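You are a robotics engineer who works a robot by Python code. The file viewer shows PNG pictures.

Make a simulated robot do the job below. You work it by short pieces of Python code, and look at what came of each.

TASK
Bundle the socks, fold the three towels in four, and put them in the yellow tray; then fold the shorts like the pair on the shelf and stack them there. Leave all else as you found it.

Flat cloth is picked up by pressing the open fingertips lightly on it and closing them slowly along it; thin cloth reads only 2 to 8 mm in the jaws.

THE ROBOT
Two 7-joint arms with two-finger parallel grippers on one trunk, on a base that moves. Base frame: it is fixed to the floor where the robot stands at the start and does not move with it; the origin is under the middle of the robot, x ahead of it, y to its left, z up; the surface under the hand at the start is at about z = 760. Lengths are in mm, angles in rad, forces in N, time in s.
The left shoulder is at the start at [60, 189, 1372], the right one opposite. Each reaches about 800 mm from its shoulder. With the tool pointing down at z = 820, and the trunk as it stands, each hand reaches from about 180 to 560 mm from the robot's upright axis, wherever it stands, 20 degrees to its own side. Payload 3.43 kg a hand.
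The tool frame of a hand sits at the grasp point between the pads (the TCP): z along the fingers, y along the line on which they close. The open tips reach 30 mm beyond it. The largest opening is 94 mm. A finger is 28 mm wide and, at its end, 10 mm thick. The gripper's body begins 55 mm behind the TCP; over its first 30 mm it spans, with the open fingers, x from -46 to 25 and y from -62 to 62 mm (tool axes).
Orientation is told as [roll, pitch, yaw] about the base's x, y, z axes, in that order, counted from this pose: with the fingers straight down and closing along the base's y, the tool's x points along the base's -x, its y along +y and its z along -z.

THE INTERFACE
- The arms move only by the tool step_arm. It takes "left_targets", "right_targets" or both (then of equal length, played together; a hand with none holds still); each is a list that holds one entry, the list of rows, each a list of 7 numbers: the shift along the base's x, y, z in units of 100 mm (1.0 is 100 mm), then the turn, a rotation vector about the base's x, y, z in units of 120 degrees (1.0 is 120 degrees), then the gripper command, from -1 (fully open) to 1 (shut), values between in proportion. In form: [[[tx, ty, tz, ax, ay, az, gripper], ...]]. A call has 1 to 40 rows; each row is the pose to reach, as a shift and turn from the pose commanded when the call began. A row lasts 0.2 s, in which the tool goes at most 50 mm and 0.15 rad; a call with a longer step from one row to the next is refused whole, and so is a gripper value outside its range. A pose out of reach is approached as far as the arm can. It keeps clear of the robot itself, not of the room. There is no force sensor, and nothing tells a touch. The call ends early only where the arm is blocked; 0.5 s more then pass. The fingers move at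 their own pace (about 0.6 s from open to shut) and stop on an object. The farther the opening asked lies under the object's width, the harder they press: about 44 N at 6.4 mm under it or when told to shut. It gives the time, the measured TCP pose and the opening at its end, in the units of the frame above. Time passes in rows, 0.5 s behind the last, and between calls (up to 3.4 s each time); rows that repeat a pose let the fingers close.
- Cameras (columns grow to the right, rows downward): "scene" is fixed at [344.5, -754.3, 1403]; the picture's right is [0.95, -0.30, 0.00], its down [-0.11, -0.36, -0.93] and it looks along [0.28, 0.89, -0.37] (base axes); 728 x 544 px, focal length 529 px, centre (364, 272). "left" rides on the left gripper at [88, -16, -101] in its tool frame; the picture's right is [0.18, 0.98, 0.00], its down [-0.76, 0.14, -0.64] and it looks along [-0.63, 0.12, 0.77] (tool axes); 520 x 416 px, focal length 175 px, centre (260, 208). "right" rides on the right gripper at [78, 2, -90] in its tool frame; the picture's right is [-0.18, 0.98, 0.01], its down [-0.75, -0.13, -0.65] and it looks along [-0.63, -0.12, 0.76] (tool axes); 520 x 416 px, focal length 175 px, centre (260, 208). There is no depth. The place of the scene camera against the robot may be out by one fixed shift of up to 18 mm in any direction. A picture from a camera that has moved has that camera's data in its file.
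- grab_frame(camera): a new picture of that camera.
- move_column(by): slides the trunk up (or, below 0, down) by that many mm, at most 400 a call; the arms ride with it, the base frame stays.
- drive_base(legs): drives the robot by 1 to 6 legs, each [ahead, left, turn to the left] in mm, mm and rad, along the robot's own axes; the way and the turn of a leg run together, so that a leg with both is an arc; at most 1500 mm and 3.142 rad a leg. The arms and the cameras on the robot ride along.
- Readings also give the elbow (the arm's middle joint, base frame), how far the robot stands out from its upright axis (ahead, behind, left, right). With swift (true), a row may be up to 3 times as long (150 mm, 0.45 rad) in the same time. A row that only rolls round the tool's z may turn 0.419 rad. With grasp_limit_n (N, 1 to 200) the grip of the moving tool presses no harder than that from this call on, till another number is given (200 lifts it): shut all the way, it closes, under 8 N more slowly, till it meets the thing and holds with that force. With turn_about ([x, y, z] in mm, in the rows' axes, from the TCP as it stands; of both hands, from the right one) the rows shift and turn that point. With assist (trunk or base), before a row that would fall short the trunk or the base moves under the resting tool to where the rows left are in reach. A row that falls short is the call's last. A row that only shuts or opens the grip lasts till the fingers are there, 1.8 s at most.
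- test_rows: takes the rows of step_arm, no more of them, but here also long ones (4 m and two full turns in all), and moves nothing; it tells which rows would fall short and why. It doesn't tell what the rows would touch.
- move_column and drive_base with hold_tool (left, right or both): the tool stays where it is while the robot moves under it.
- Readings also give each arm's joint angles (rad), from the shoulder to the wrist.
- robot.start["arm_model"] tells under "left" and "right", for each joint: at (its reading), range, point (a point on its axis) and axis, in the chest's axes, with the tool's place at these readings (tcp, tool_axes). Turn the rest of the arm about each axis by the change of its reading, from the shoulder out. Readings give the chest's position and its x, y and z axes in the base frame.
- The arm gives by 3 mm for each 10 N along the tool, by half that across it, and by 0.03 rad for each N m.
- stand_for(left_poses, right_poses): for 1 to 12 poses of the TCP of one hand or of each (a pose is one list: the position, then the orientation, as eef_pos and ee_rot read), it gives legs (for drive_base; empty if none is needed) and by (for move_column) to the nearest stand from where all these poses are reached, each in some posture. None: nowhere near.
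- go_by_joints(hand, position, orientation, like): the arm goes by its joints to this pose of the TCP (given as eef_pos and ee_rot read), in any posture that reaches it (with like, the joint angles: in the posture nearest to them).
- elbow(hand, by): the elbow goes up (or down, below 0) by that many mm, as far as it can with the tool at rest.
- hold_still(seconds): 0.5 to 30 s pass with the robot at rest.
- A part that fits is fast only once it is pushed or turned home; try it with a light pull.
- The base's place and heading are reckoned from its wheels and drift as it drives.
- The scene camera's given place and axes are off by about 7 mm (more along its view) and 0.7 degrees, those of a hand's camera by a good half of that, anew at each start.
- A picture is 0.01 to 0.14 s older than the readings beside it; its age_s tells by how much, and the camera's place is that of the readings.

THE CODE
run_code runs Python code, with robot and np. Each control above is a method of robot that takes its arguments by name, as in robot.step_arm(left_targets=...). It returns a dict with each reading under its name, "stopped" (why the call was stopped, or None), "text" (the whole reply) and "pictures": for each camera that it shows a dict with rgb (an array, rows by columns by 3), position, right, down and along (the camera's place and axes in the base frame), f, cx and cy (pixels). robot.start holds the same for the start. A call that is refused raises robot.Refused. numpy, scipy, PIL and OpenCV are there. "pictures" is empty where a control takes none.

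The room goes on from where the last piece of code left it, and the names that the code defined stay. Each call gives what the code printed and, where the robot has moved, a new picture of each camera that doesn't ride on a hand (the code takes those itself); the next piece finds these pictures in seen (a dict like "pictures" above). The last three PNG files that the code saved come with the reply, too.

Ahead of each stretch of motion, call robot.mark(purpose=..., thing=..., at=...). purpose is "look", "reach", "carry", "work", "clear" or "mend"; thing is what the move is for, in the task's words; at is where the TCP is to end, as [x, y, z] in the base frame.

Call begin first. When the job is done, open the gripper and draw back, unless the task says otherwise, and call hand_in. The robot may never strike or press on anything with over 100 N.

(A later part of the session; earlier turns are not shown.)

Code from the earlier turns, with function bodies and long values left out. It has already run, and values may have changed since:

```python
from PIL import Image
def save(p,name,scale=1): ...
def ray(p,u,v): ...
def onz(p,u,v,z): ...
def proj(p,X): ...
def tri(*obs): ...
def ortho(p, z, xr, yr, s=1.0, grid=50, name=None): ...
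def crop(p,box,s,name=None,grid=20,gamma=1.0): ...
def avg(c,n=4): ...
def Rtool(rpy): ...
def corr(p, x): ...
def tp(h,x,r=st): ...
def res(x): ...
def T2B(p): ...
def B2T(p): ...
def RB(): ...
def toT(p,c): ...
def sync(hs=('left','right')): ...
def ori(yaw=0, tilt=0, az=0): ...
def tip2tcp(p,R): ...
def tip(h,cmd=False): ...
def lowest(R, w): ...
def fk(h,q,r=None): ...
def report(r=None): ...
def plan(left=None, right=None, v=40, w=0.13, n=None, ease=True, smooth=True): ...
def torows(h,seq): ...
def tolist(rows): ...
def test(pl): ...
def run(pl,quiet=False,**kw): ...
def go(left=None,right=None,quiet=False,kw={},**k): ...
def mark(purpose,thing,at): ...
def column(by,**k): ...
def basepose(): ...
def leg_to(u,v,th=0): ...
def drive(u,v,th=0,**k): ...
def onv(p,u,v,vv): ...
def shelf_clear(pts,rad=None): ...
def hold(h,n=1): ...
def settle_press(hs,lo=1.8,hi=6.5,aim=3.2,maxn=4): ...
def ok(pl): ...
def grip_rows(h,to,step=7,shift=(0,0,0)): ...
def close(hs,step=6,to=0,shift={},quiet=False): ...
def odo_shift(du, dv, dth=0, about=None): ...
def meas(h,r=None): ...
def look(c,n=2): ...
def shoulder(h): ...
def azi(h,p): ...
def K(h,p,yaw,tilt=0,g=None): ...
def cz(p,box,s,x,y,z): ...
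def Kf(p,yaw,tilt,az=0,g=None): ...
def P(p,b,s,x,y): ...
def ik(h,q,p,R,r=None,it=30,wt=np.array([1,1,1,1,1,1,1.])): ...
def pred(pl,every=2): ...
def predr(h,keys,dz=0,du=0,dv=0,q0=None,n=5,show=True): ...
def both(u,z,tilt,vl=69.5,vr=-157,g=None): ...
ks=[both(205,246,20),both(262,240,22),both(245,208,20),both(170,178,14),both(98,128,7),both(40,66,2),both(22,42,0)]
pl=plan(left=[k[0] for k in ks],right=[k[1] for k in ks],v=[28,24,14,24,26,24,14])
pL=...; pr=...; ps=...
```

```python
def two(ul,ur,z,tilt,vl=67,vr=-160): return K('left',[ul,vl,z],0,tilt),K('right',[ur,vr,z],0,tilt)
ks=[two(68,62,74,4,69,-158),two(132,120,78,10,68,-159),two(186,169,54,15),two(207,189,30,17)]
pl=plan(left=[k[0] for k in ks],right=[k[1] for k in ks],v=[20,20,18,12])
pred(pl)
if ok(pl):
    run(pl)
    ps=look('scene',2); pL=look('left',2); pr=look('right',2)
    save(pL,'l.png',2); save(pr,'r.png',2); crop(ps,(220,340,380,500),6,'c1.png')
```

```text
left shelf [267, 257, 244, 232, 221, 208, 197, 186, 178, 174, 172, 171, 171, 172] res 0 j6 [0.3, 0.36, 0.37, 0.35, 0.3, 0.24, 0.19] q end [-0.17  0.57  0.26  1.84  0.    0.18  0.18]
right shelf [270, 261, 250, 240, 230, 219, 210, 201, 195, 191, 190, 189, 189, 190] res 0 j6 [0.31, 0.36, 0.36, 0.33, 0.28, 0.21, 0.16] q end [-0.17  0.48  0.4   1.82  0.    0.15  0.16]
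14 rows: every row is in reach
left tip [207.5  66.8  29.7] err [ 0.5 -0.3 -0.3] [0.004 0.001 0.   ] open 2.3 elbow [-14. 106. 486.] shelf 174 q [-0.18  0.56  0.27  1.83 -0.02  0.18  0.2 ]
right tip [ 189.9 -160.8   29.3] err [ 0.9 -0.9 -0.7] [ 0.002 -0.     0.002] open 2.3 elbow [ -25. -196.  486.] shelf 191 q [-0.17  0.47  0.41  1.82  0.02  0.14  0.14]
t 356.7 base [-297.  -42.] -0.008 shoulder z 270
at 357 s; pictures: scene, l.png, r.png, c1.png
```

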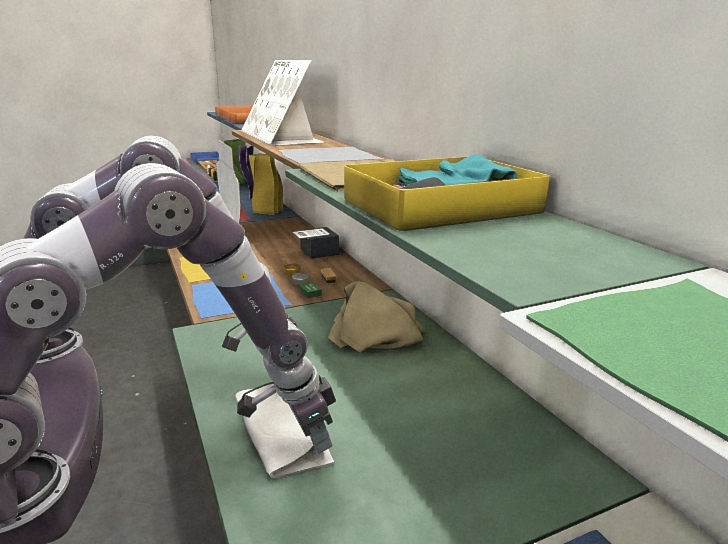

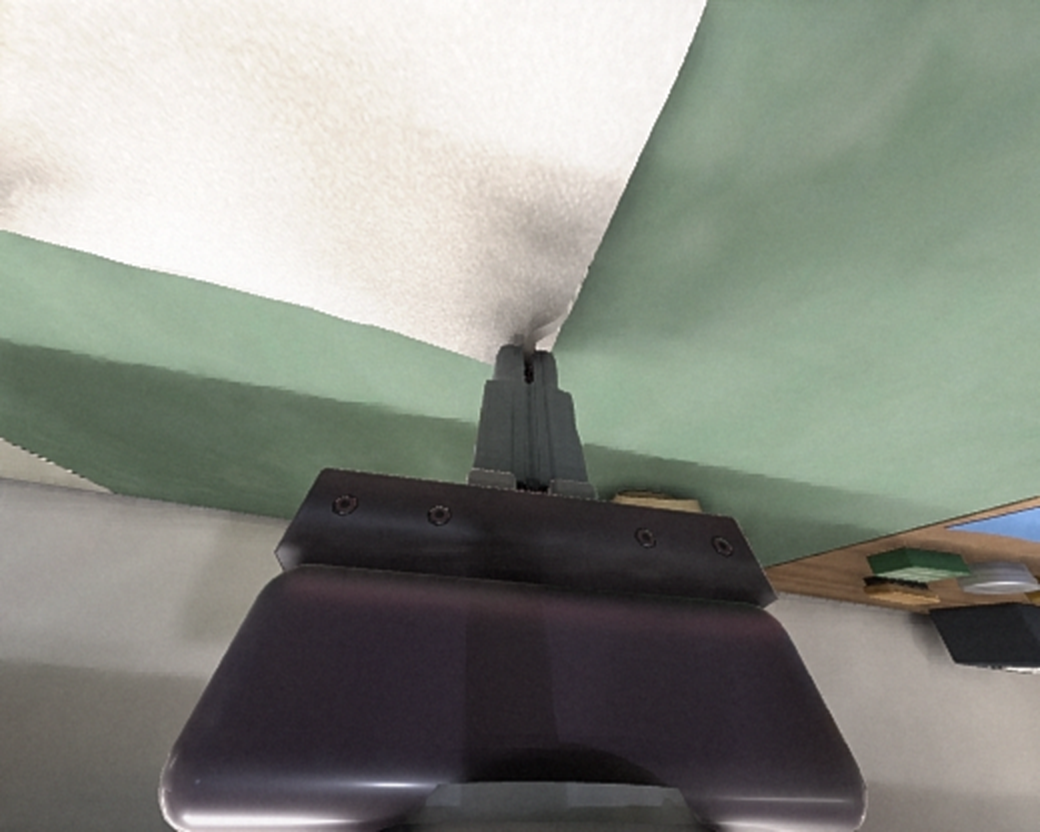

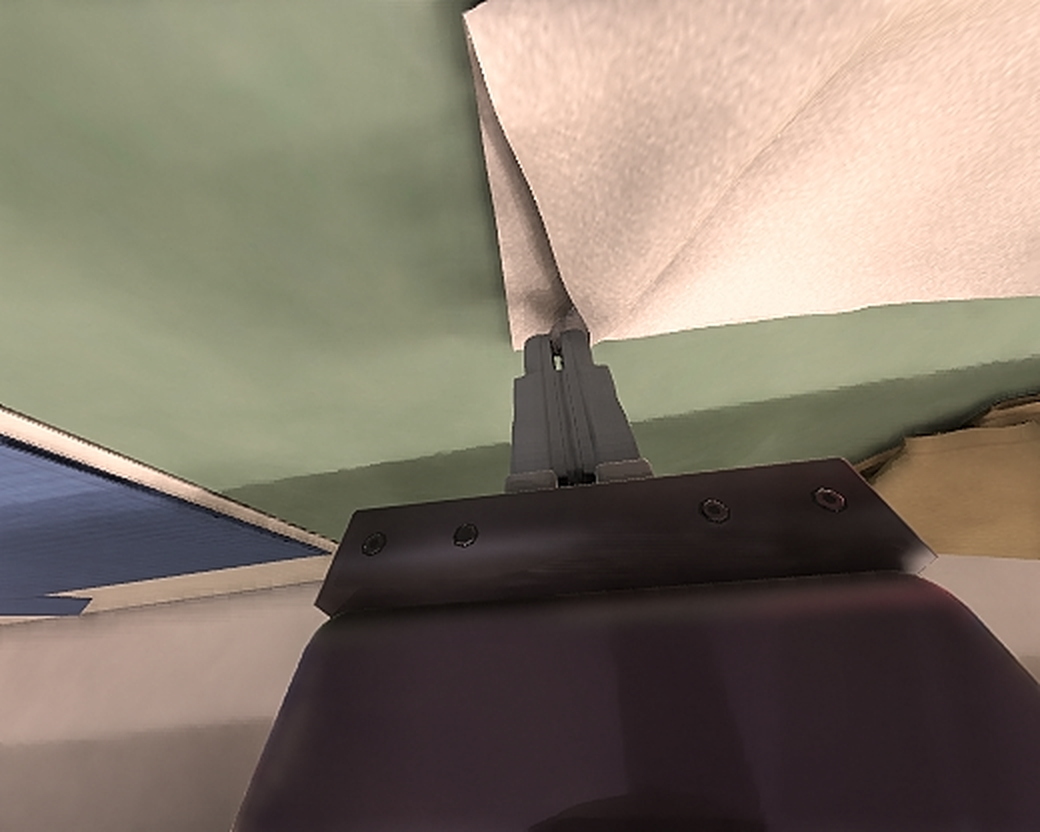

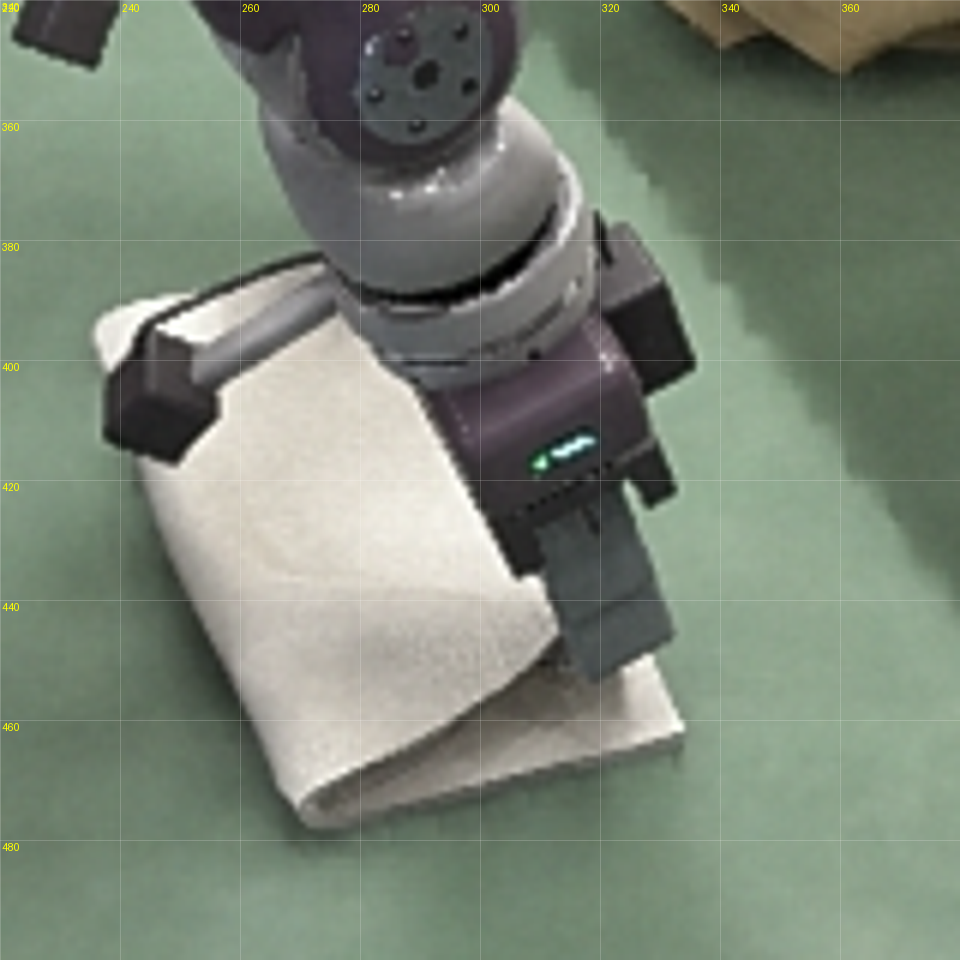

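```python
crop(pL,(100,100,330,220),4.5,'c1.png',gamma=3.0); crop(pr,(230,100,460,220),4.5,'c2.png',gamma=2.5)
print(onz(pr,256.5,175,3).round(1), onz(pr,232,7,8).round(1), onz(pL,353,1,8).round(1))
a=ortho(pL,3,(60,260),(-220,140),2.5); b=ortho(pr,3,(60,260),(-220,140),2.5)
Image.fromarray((255*(np.vstack([np.array(a),np.array(b)])/255.)**2).astype(np.uint8)).save('o1.png')
```

```text
[ 205.  -180.5    3. ] [  92.3 -172.2    8. ] [95.  88.4  8. ]
at 357 s; pictures: c1.png, c2.png, o1.png
```

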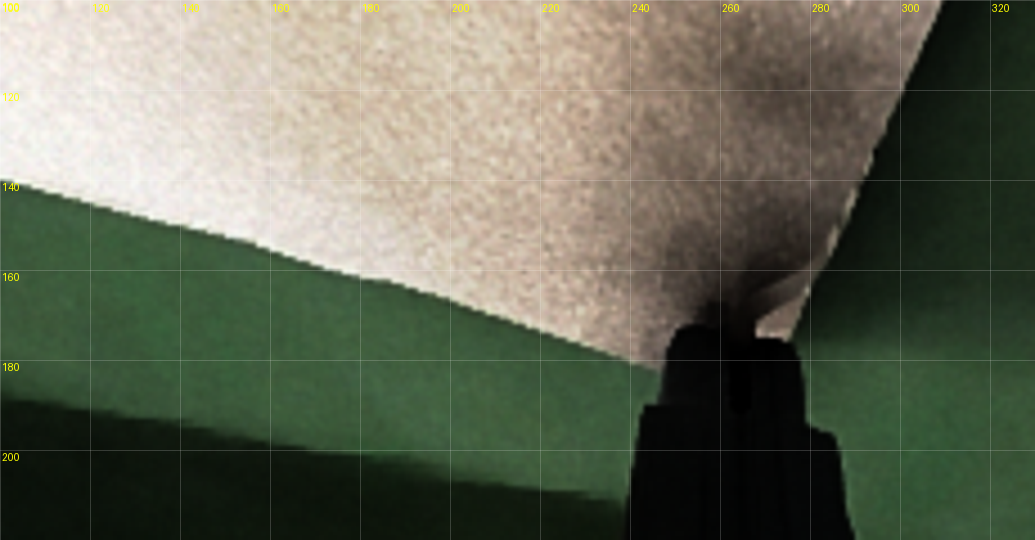

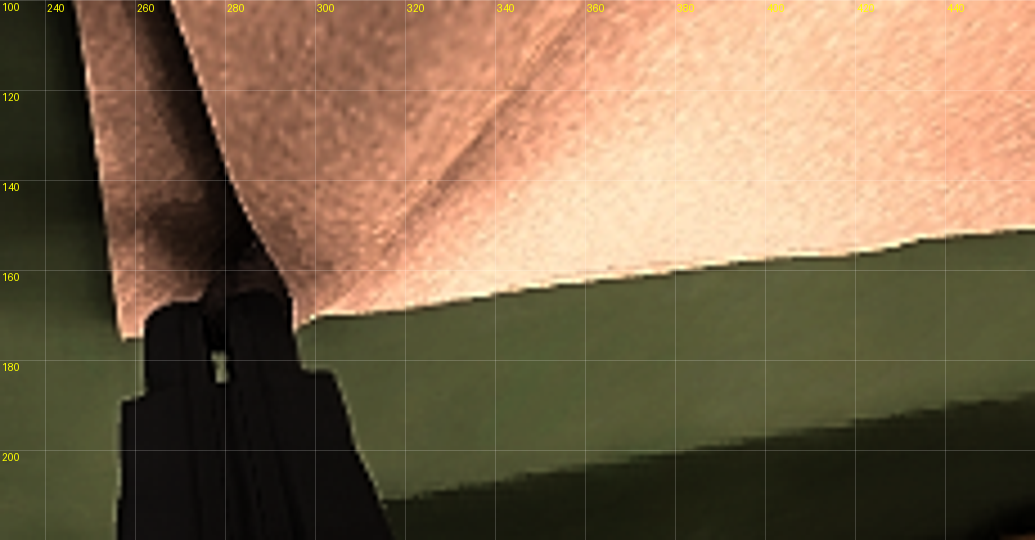

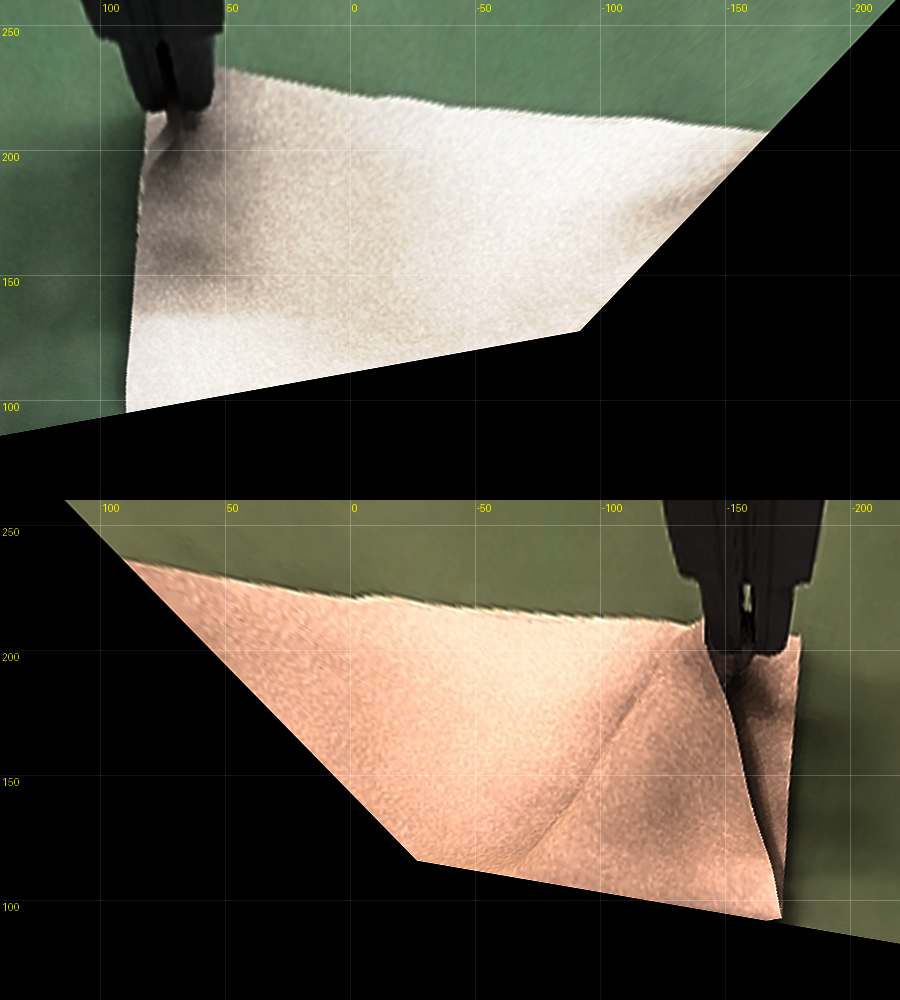

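```python
ks=[two(211,196,16,17,67,-160)]
pl=plan(left=[k[0] for k in ks],right=[k[1] for k in ks],v=8); run(pl,quiet=True)
mark('clear','white towel',[190,-120,110])
close(['left','right'],step=9,to=26,shift={'left':(0,11,3),'right':(0,-12,3)},quiet=True)
pl=plan(left=[K('left',[212,86,48],0,16,28),K('left',[195,170,120],0,12,40)],right=[K('right',[197,-178,48],0,16,28),K('right',[185,-130,115],0,12,38)],v=[14,30])
run(pl)
ps=look('scene',2); pL=look('left',2); pr=look('right',2)
save(pL,'l.png',2); save(pr,'r.png',2); crop(ps,(220,340,380,500),6,'c1.png',gamma=1.5)
```

```text
left tip [195.8 169.4 120. ] err [ 0.7 -0.6 -0. ] [-0.001 -0.002 -0.001] open 40.3 elbow [-63. 156. 534.] shelf 134 q [ 0.06  0.39  0.17  1.85  0.    0.52 -0.06]
right tip [ 185.4 -130.3  114.7] err [ 0.5 -0.4 -0.2] [ 0.002  0.002 -0.001] open 38.2 elbow [ -64. -190.  525.] shelf 145 q [-0.24  0.36  0.28  1.78  0.    0.52  0.23]
t 361.4 base [-297.  -42.] -0.008 shoulder z 270
at 361 s; pictures: scene, l.png, r.png, c1.png
```

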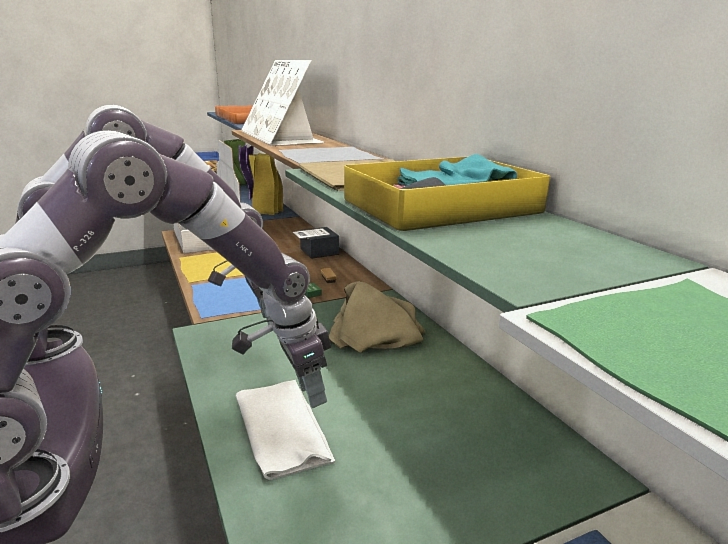

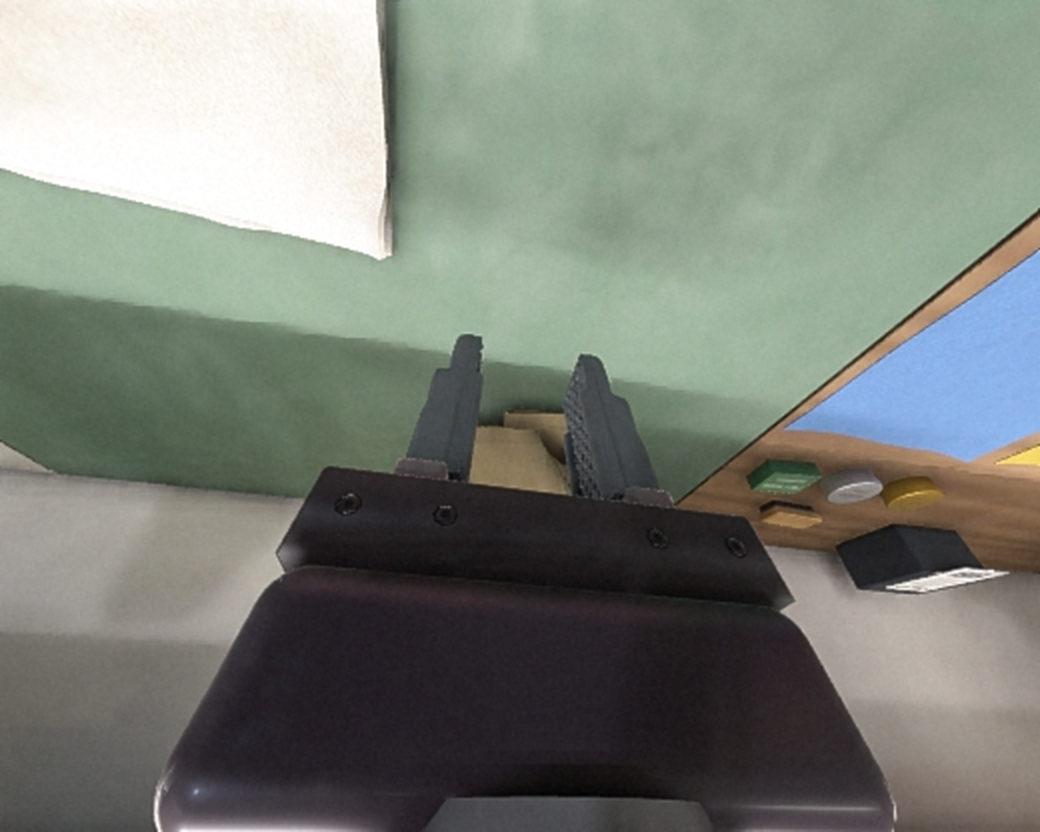

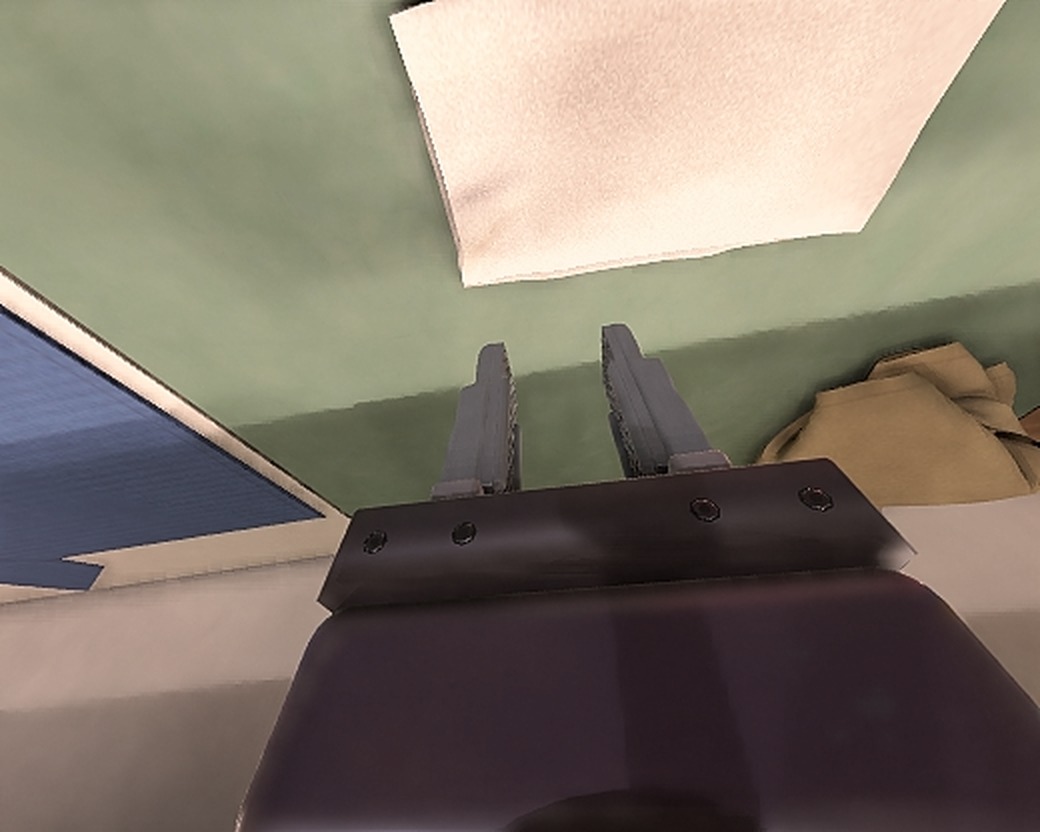

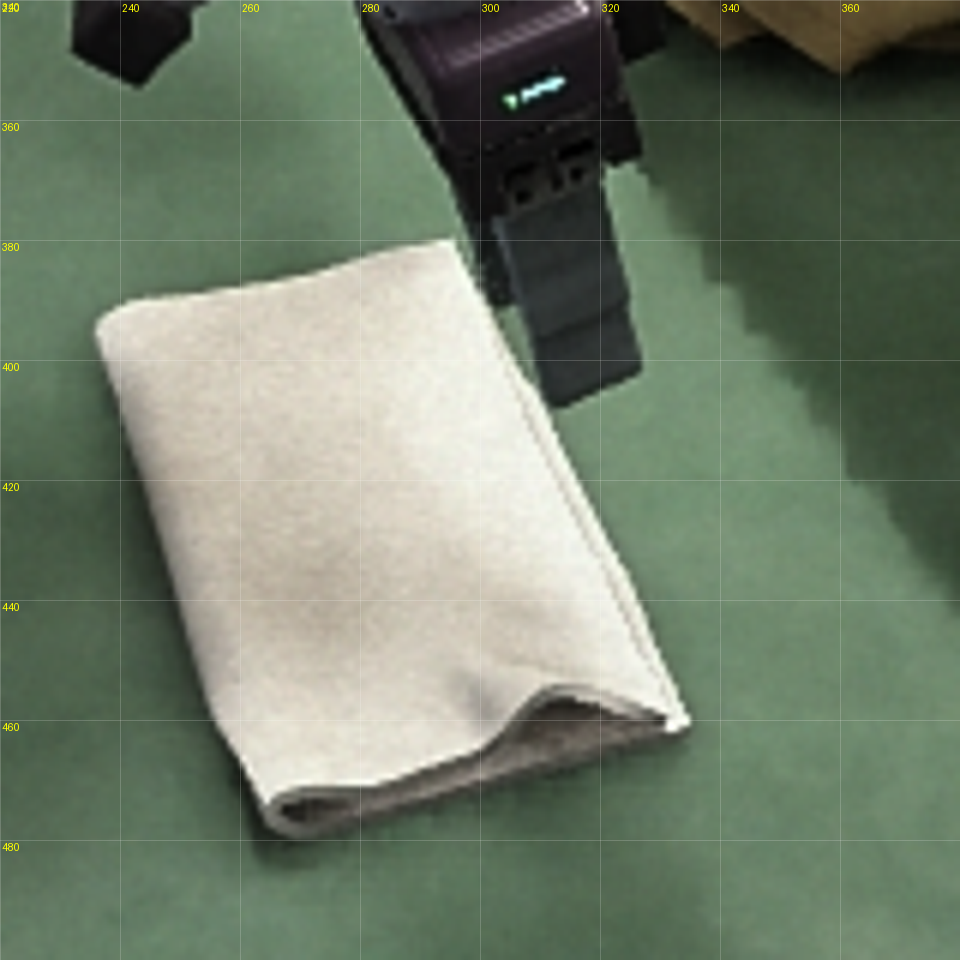

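```python
mark('reach','white towel',[154,68,3])
pl=plan(right=[([172,-20,95],ori(-2,8,-30),40),([155,62,48],ori(-4,8,-90),40)],left=[K('left',[185,250,135],0,10,46),K('left',[175,300,140],0,9,52)],v=[40,28])
pred(pl)
if ok(pl):
    run(pl)
    pr=look('right',2); save(pr,'r.png',2); ortho(pr,6,(40,260),(-220,140),2.5,name='o1.png')
```

```text
left shelf [132, 131, 131, 131, 132, 134, 134, 135] res 0 j6 [0.54, 0.61, 0.66, 0.68] q end [ 0.36  0.42  0.12  1.76 -0.    0.68 -0.36]
right shelf [144, 144, 143, 143, 143, 144, 147, 149] res 7 j6 [0.54, 0.69, 0.85, 0.96] q end [-0.7   0.92  0.06  1.26 -0.13  0.96  0.84]
8 rows: every row is in reach
left tip [175.5 299.5 139.3] err [ 0.5 -0.3 -0.7] [-0.006 -0.001 -0.003] open 52.5 elbow [-72. 210. 533.] shelf 137 q [ 0.36  0.36  0.24  1.7   0.01  0.69 -0.37]
right tip [154.2  61.   46.6] err [-0.9 -1.1 -1.4] [ 0.003 -0.003  0.002] open 38.2 elbow [-25. -52. 431.] shelf 153 q [-0.7   0.94  0.01  1.32 -0.13  0.95  0.84]
t 363.6 base [-297.  -42.] -0.008 shoulder z 273
at 364 s; pictures: scene, r.png, o1.png
```

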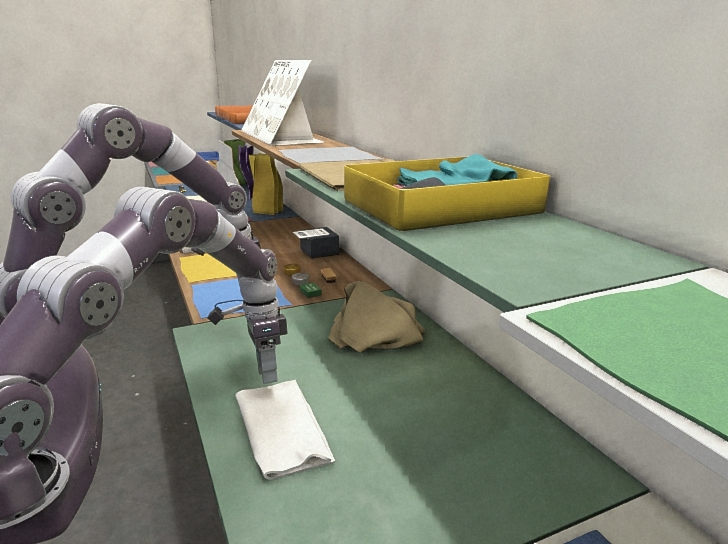

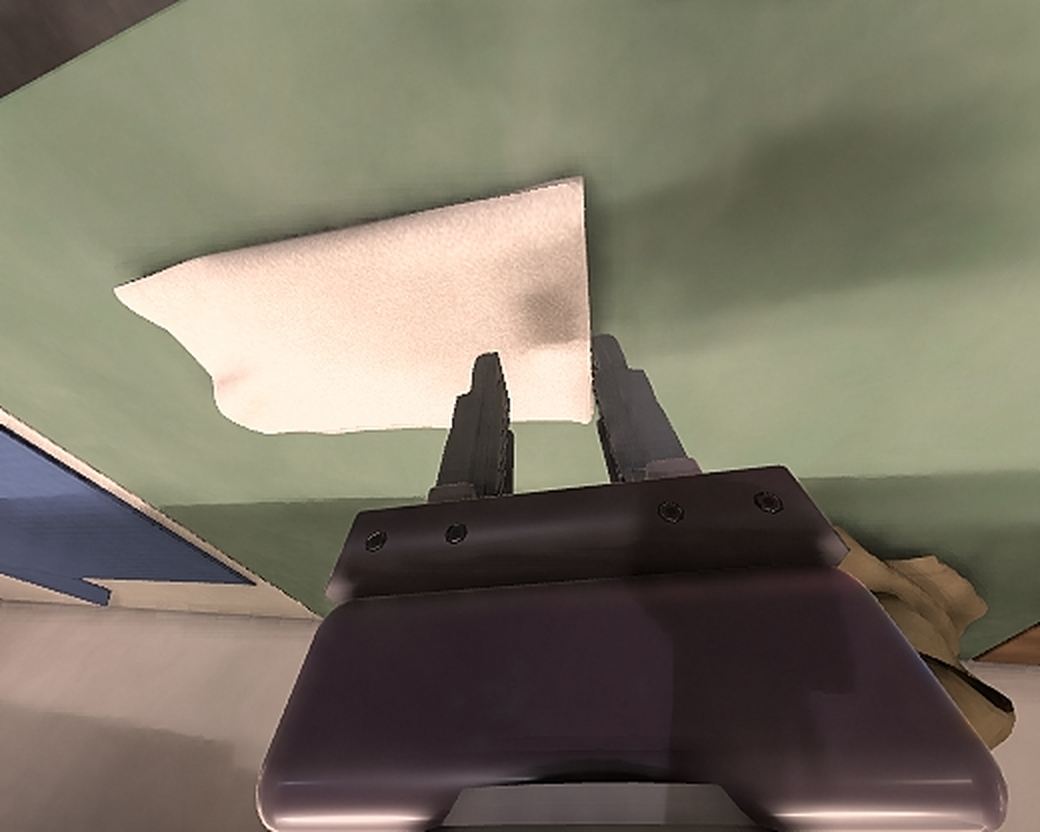

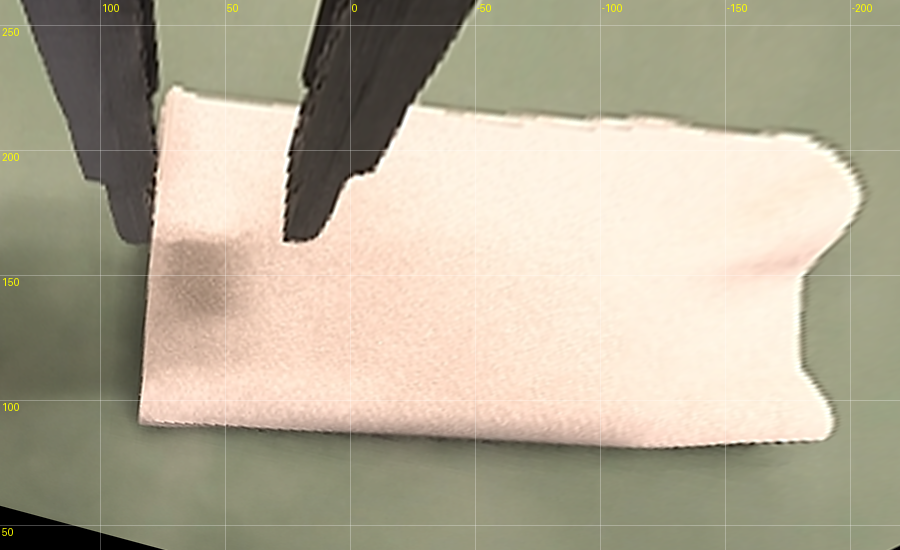

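```python
pl=plan(right=[([156,65,16],ori(-4,8,-75),40),([156,65,2.5],ori(-4,8,-75),40)],v=[18,8])
pred(pl)
run(pl,quiet=True)
settle_press(['right'])
close(['right'],shift={'right':(-1,-14,-1)})
pr=look('right',2); save(pr,'r.png',2)
```

```text
right shelf [155, 167, 175, 180, 180] res 0 j6 [0.95, 0.86, 0.85] q end [-0.71  1.02  0.04  1.3  -0.17  0.85  0.89]
pressed: {'right': (np.float64(5.4), np.float64(2.9))}
left tip [175.3 299.6 139.4] err [ 0.2 -0.2 -0.6] [-0.006 -0.001 -0.003] open 52.5 elbow [-73. 210. 533.] shelf 137 q [ 0.36  0.37  0.23  1.7   0.01  0.69 -0.37]
right tip [156.7  53.6   7. ] err [1.7 2.4 5.5] [ 0.005  0.001 -0.003] open 8.6 elbow [-18. -49. 414.] shelf 179 q [-0.69  0.97  0.06  1.34 -0.17  0.82  0.87]
t 366.5 base [-297.  -42.] -0.008 shoulder z 273
at 367 s; pictures: scene, r.png
```

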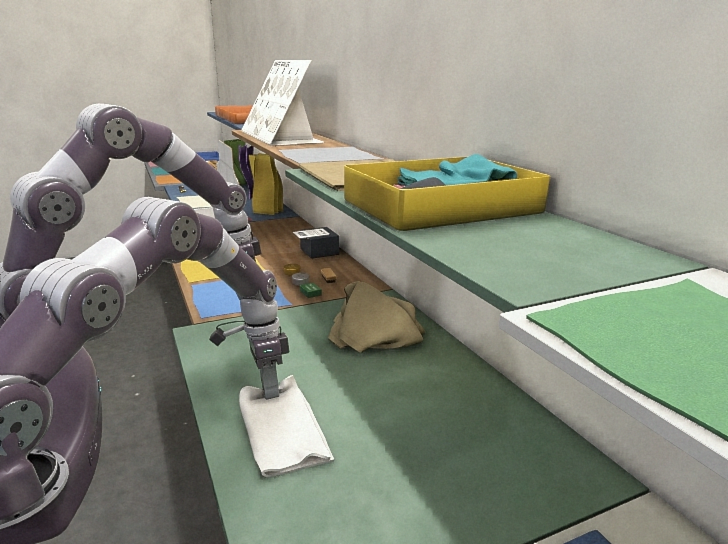

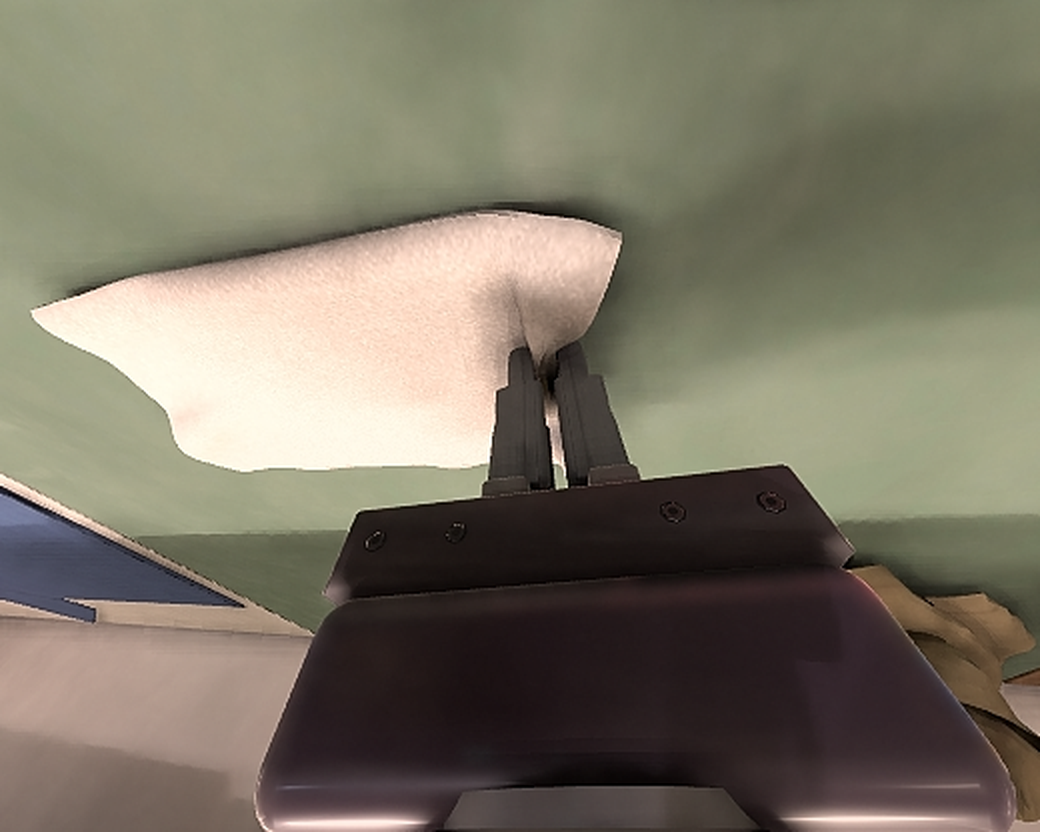

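```python
mark('work','white towel',[144,-147,27])
pl=plan(right=[([155,44,40],ori(-4,5,0),None),([152,8,82],ori(-4,12,60),None),([149,-50,98],ori(-4,22,78),None)],v=[14,18,18])
pred(pl)
if ok(pl):
    run(pl)
    pr=look('right',2); pL=look('left',2); save(pr,'r.png',2); save(pL,'l.png',2); crop(look('scene',2),(220,340,380,500),6,'c1.png',gamma=1.5)
```

```text
right shelf [180, 176, 172, 169, 165, 163, 162, 161, 159, 159, 159] res 0 j6 [0.79, 0.68, 0.58, 0.51, 0.52, 0.55] q end [-0.25  0.45  0.23  1.84  0.7   0.55 -0.27]
11 rows: every row is in reach
left tip [175.7 299.3 139.4] err [ 0.7 -0.5 -0.6] [-0.006  0.    -0.003] open 52.5 elbow [-72. 209. 533.] shelf 137 q [ 0.37  0.37  0.23  1.7   0.01  0.69 -0.37]
right tip [150.  -50.9  98.3] err [ 1.  -0.8  0.3] [-0.002  0.    -0.002] open 7.3 elbow [ -50. -182.  518.] shelf 160 q [-0.26  0.43  0.26  1.83  0.69  0.55 -0.26]
t 369.3 base [-297.  -42.] -0.008 shoulder z 273
at 369 s; pictures: scene, r.png, l.png, c1.png
```

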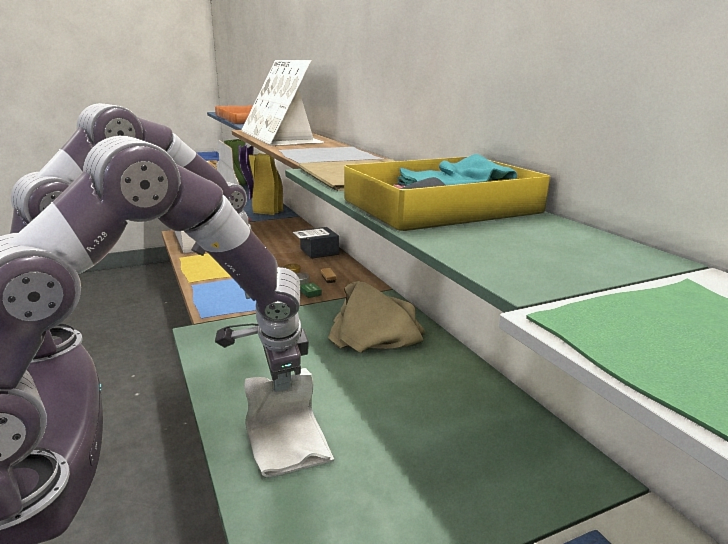

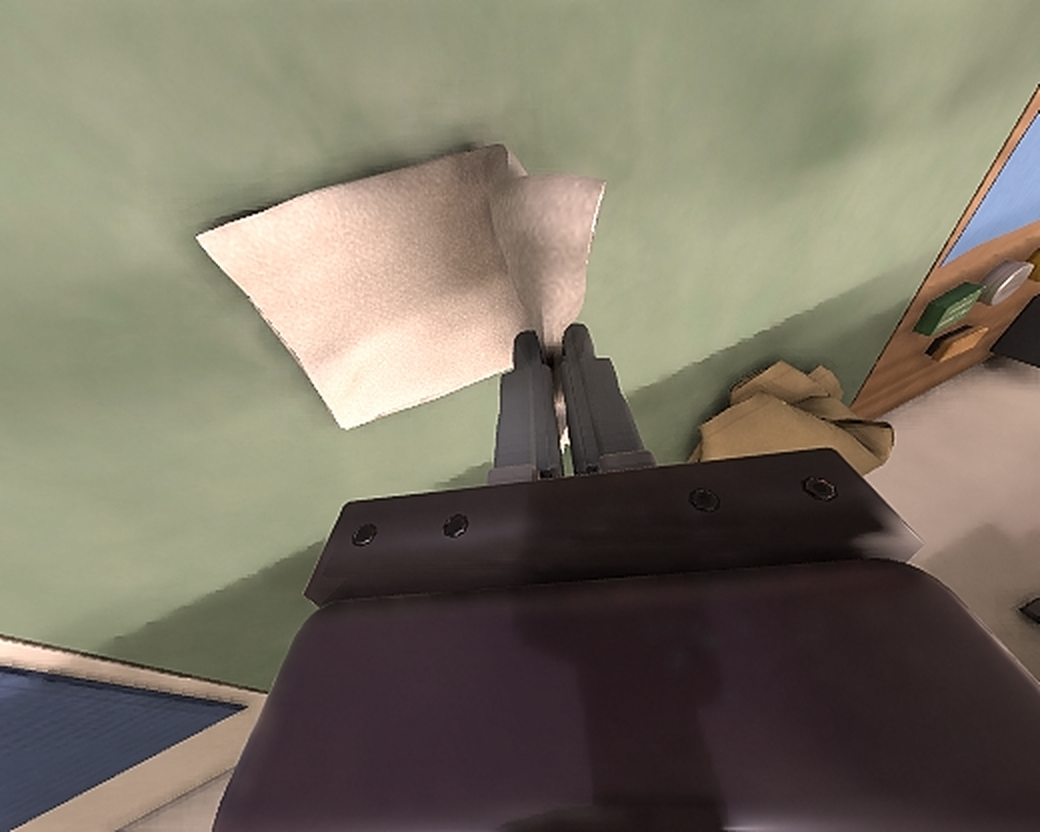

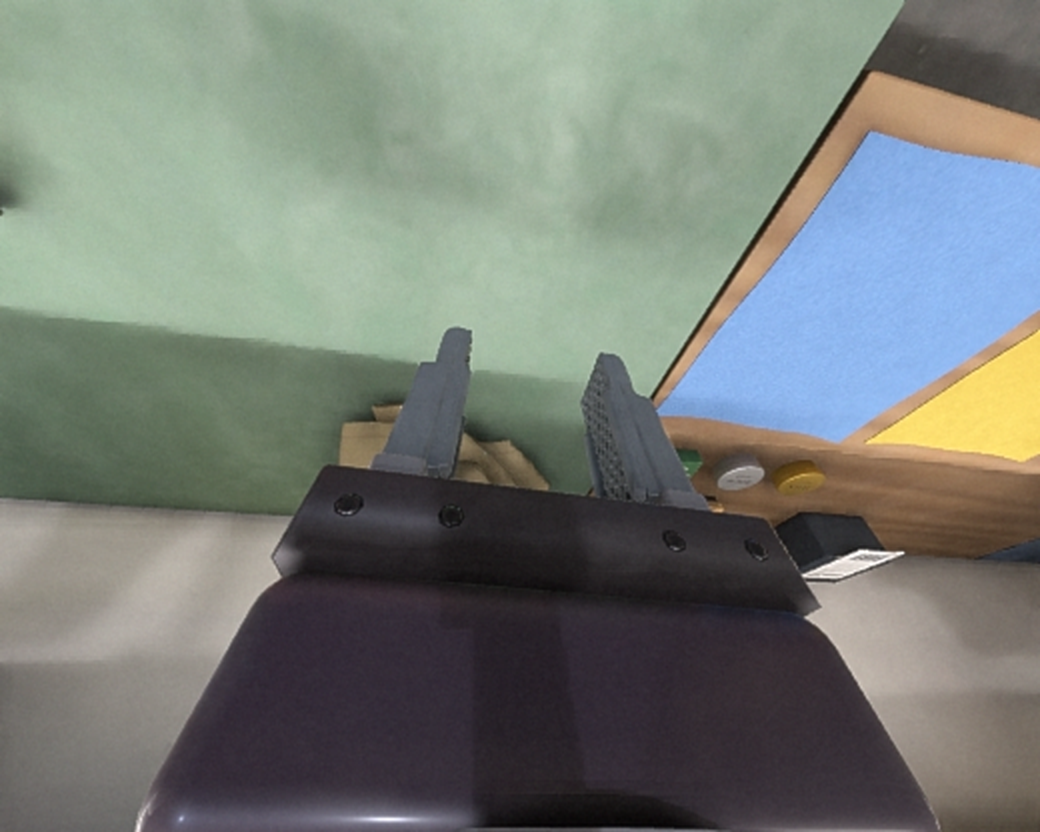

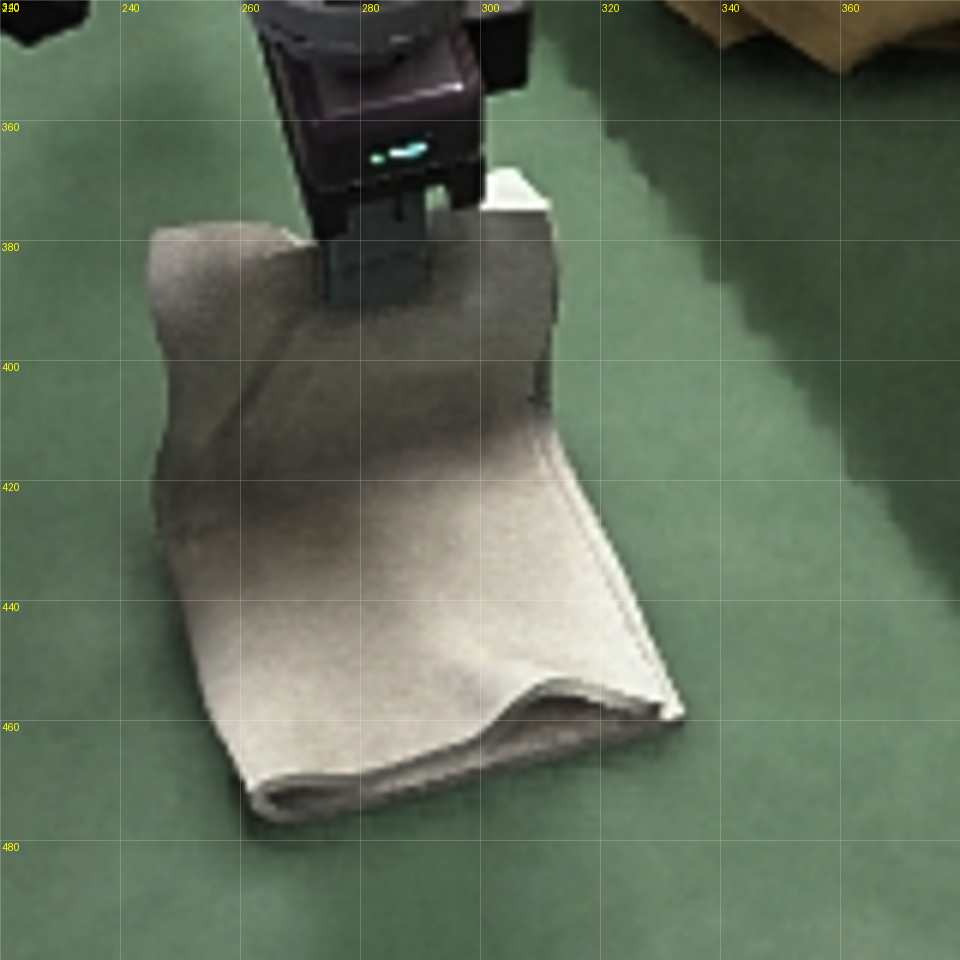

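```python
pr=look('right',6); crop(pr,(220,60,340,240),6,'c1.png',gamma=1.0)
print([proj(pr,np.array(p)).round() for p in ([220,75,3],[220,30,3],[220,0,3],[90,80,3])])
print(onz(pr,98.5,118.5,8).round(),onz(pr,172,214,5).round())
```

```text
[array([328., 154.]), array([303., 165.]), array([286., 173.]), array([336.,  45.])]
[  81. -166.    8.] [ 203. -173.    5.]
at 369 s; pictures: c1.png
```

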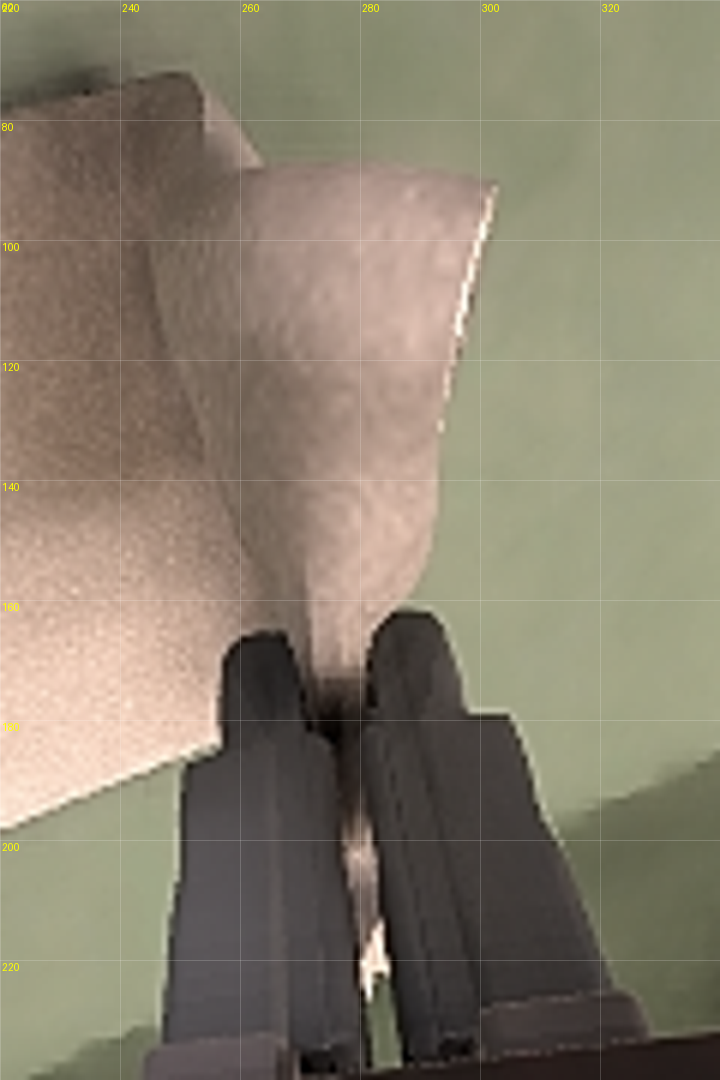

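```python
pl=plan(right=[([146,-108,74],ori(-4,33,84),None),([143,-141,27],ori(-4,42,86),None)],v=[18,13])
pred(pl)
if ok(pl):
    run(pl)
    pr=look('right',3); save(pr,'r.png',2); crop(look('scene',3),(220,360,380,520),6,'c1.png',gamma=1.5)
```

```text
right shelf [160, 162, 166, 171, 176, 181, 186, 190, 192, 193] res 0 j6 [0.56, 0.63, 0.72, 0.78, 0.83] q end [ 0.17  0.62  0.48  1.68  1.11  0.84 -1.08]
10 rows: every row is in reach
left tip [175.6 298.7 139.6] err [ 0.6 -1.1 -0.4] [-0.006 -0.001 -0.003] open 52.5 elbow [-72. 208. 533.] shelf 137 q [ 0.37  0.37  0.24  1.7   0.01  0.69 -0.37]
right tip [ 143.4 -141.7   26.8] err [ 0.4 -0.7 -0.2] [-0.  0.  0.] open 7.0 elbow [   5. -276.  445.] shelf 195 q [ 0.18  0.6   0.5   1.68  1.11  0.83 -1.09]
t 371.9 base [-297.  -42.] -0.008 shoulder z 273
at 372 s; pictures: scene, r.png, c1.png
```

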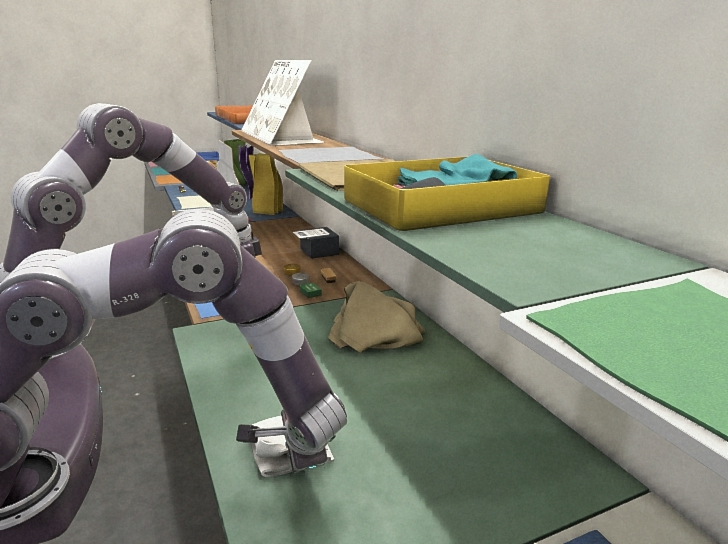

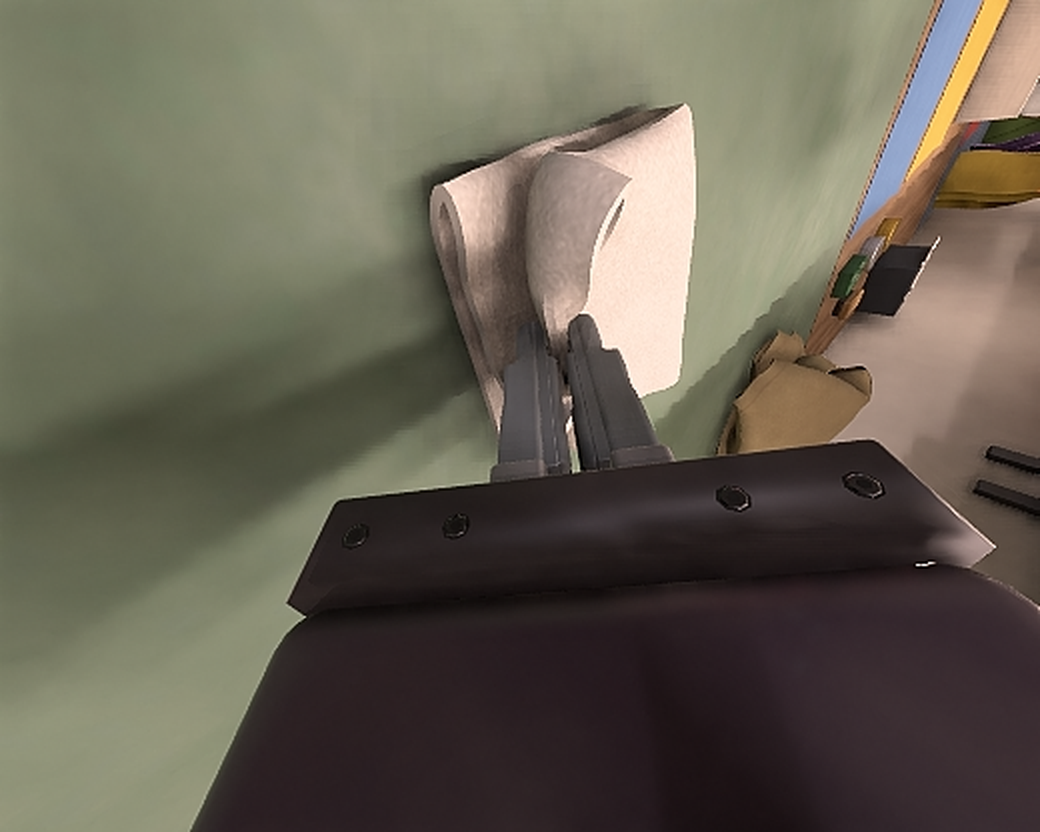

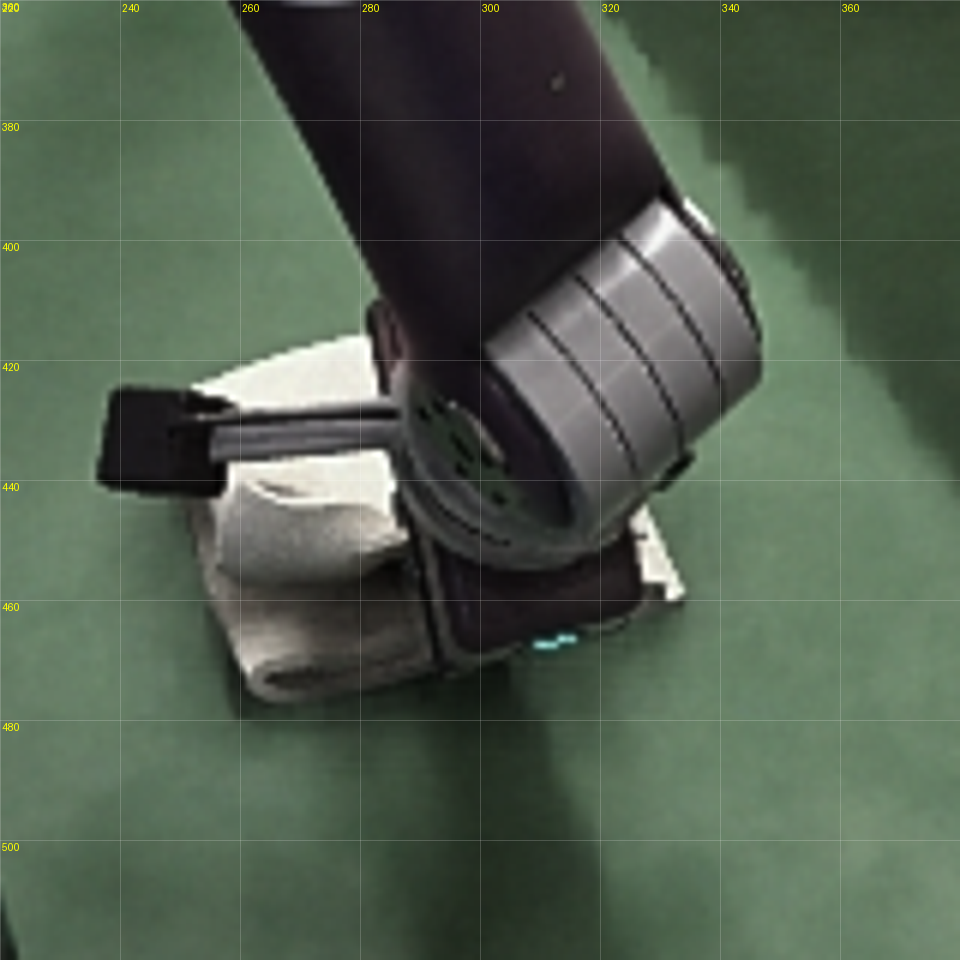

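```python
mark('clear','white towel',[160,-290,120])
close(['right'],step=12,to=50,shift={'right':(0,-4,12)},quiet=True)
pl=plan(right=[([143,-186,60],ori(-4,36,86),50),([160,-270,120],ori(0,16,70),50)],v=[16,30])
pred(pl)
run(pl)
pr=look('right',3); save(pr,'r.png',2); crop(look('scene',3),(220,360,380,520),6,'c1.png',gamma=1.5)
ortho(pr,12,(40,260),(-220,40),3,name='o1.png')
```

```text
right shelf [191, 189, 185, 179, 168, 156, 149, 145] res 0 j6 [0.84, 0.83, 0.77, 0.74] q end [ 0.25  0.38  0.27  1.76  0.42  0.75 -0.57]
left tip [175.7 299.  139.6] err [ 0.7 -0.9 -0.4] [-0.006  0.    -0.003] open 52.5 elbow [-72. 208. 533.] shelf 136 q [ 0.37  0.37  0.23  1.7   0.01  0.69 -0.37]
right tip [ 161.3 -271.3  120.2] err [ 1.3 -1.5  0.2] [0.006 0.    0.   ] open 49.9 elbow [ -62. -279.  526.] shelf 146 q [ 0.26  0.37  0.28  1.75  0.42  0.75 -0.58]
t 375.1 base [-297.  -42.] -0.008 shoulder z 273
at 375 s; pictures: scene, r.png, c1.png, o1.png
```

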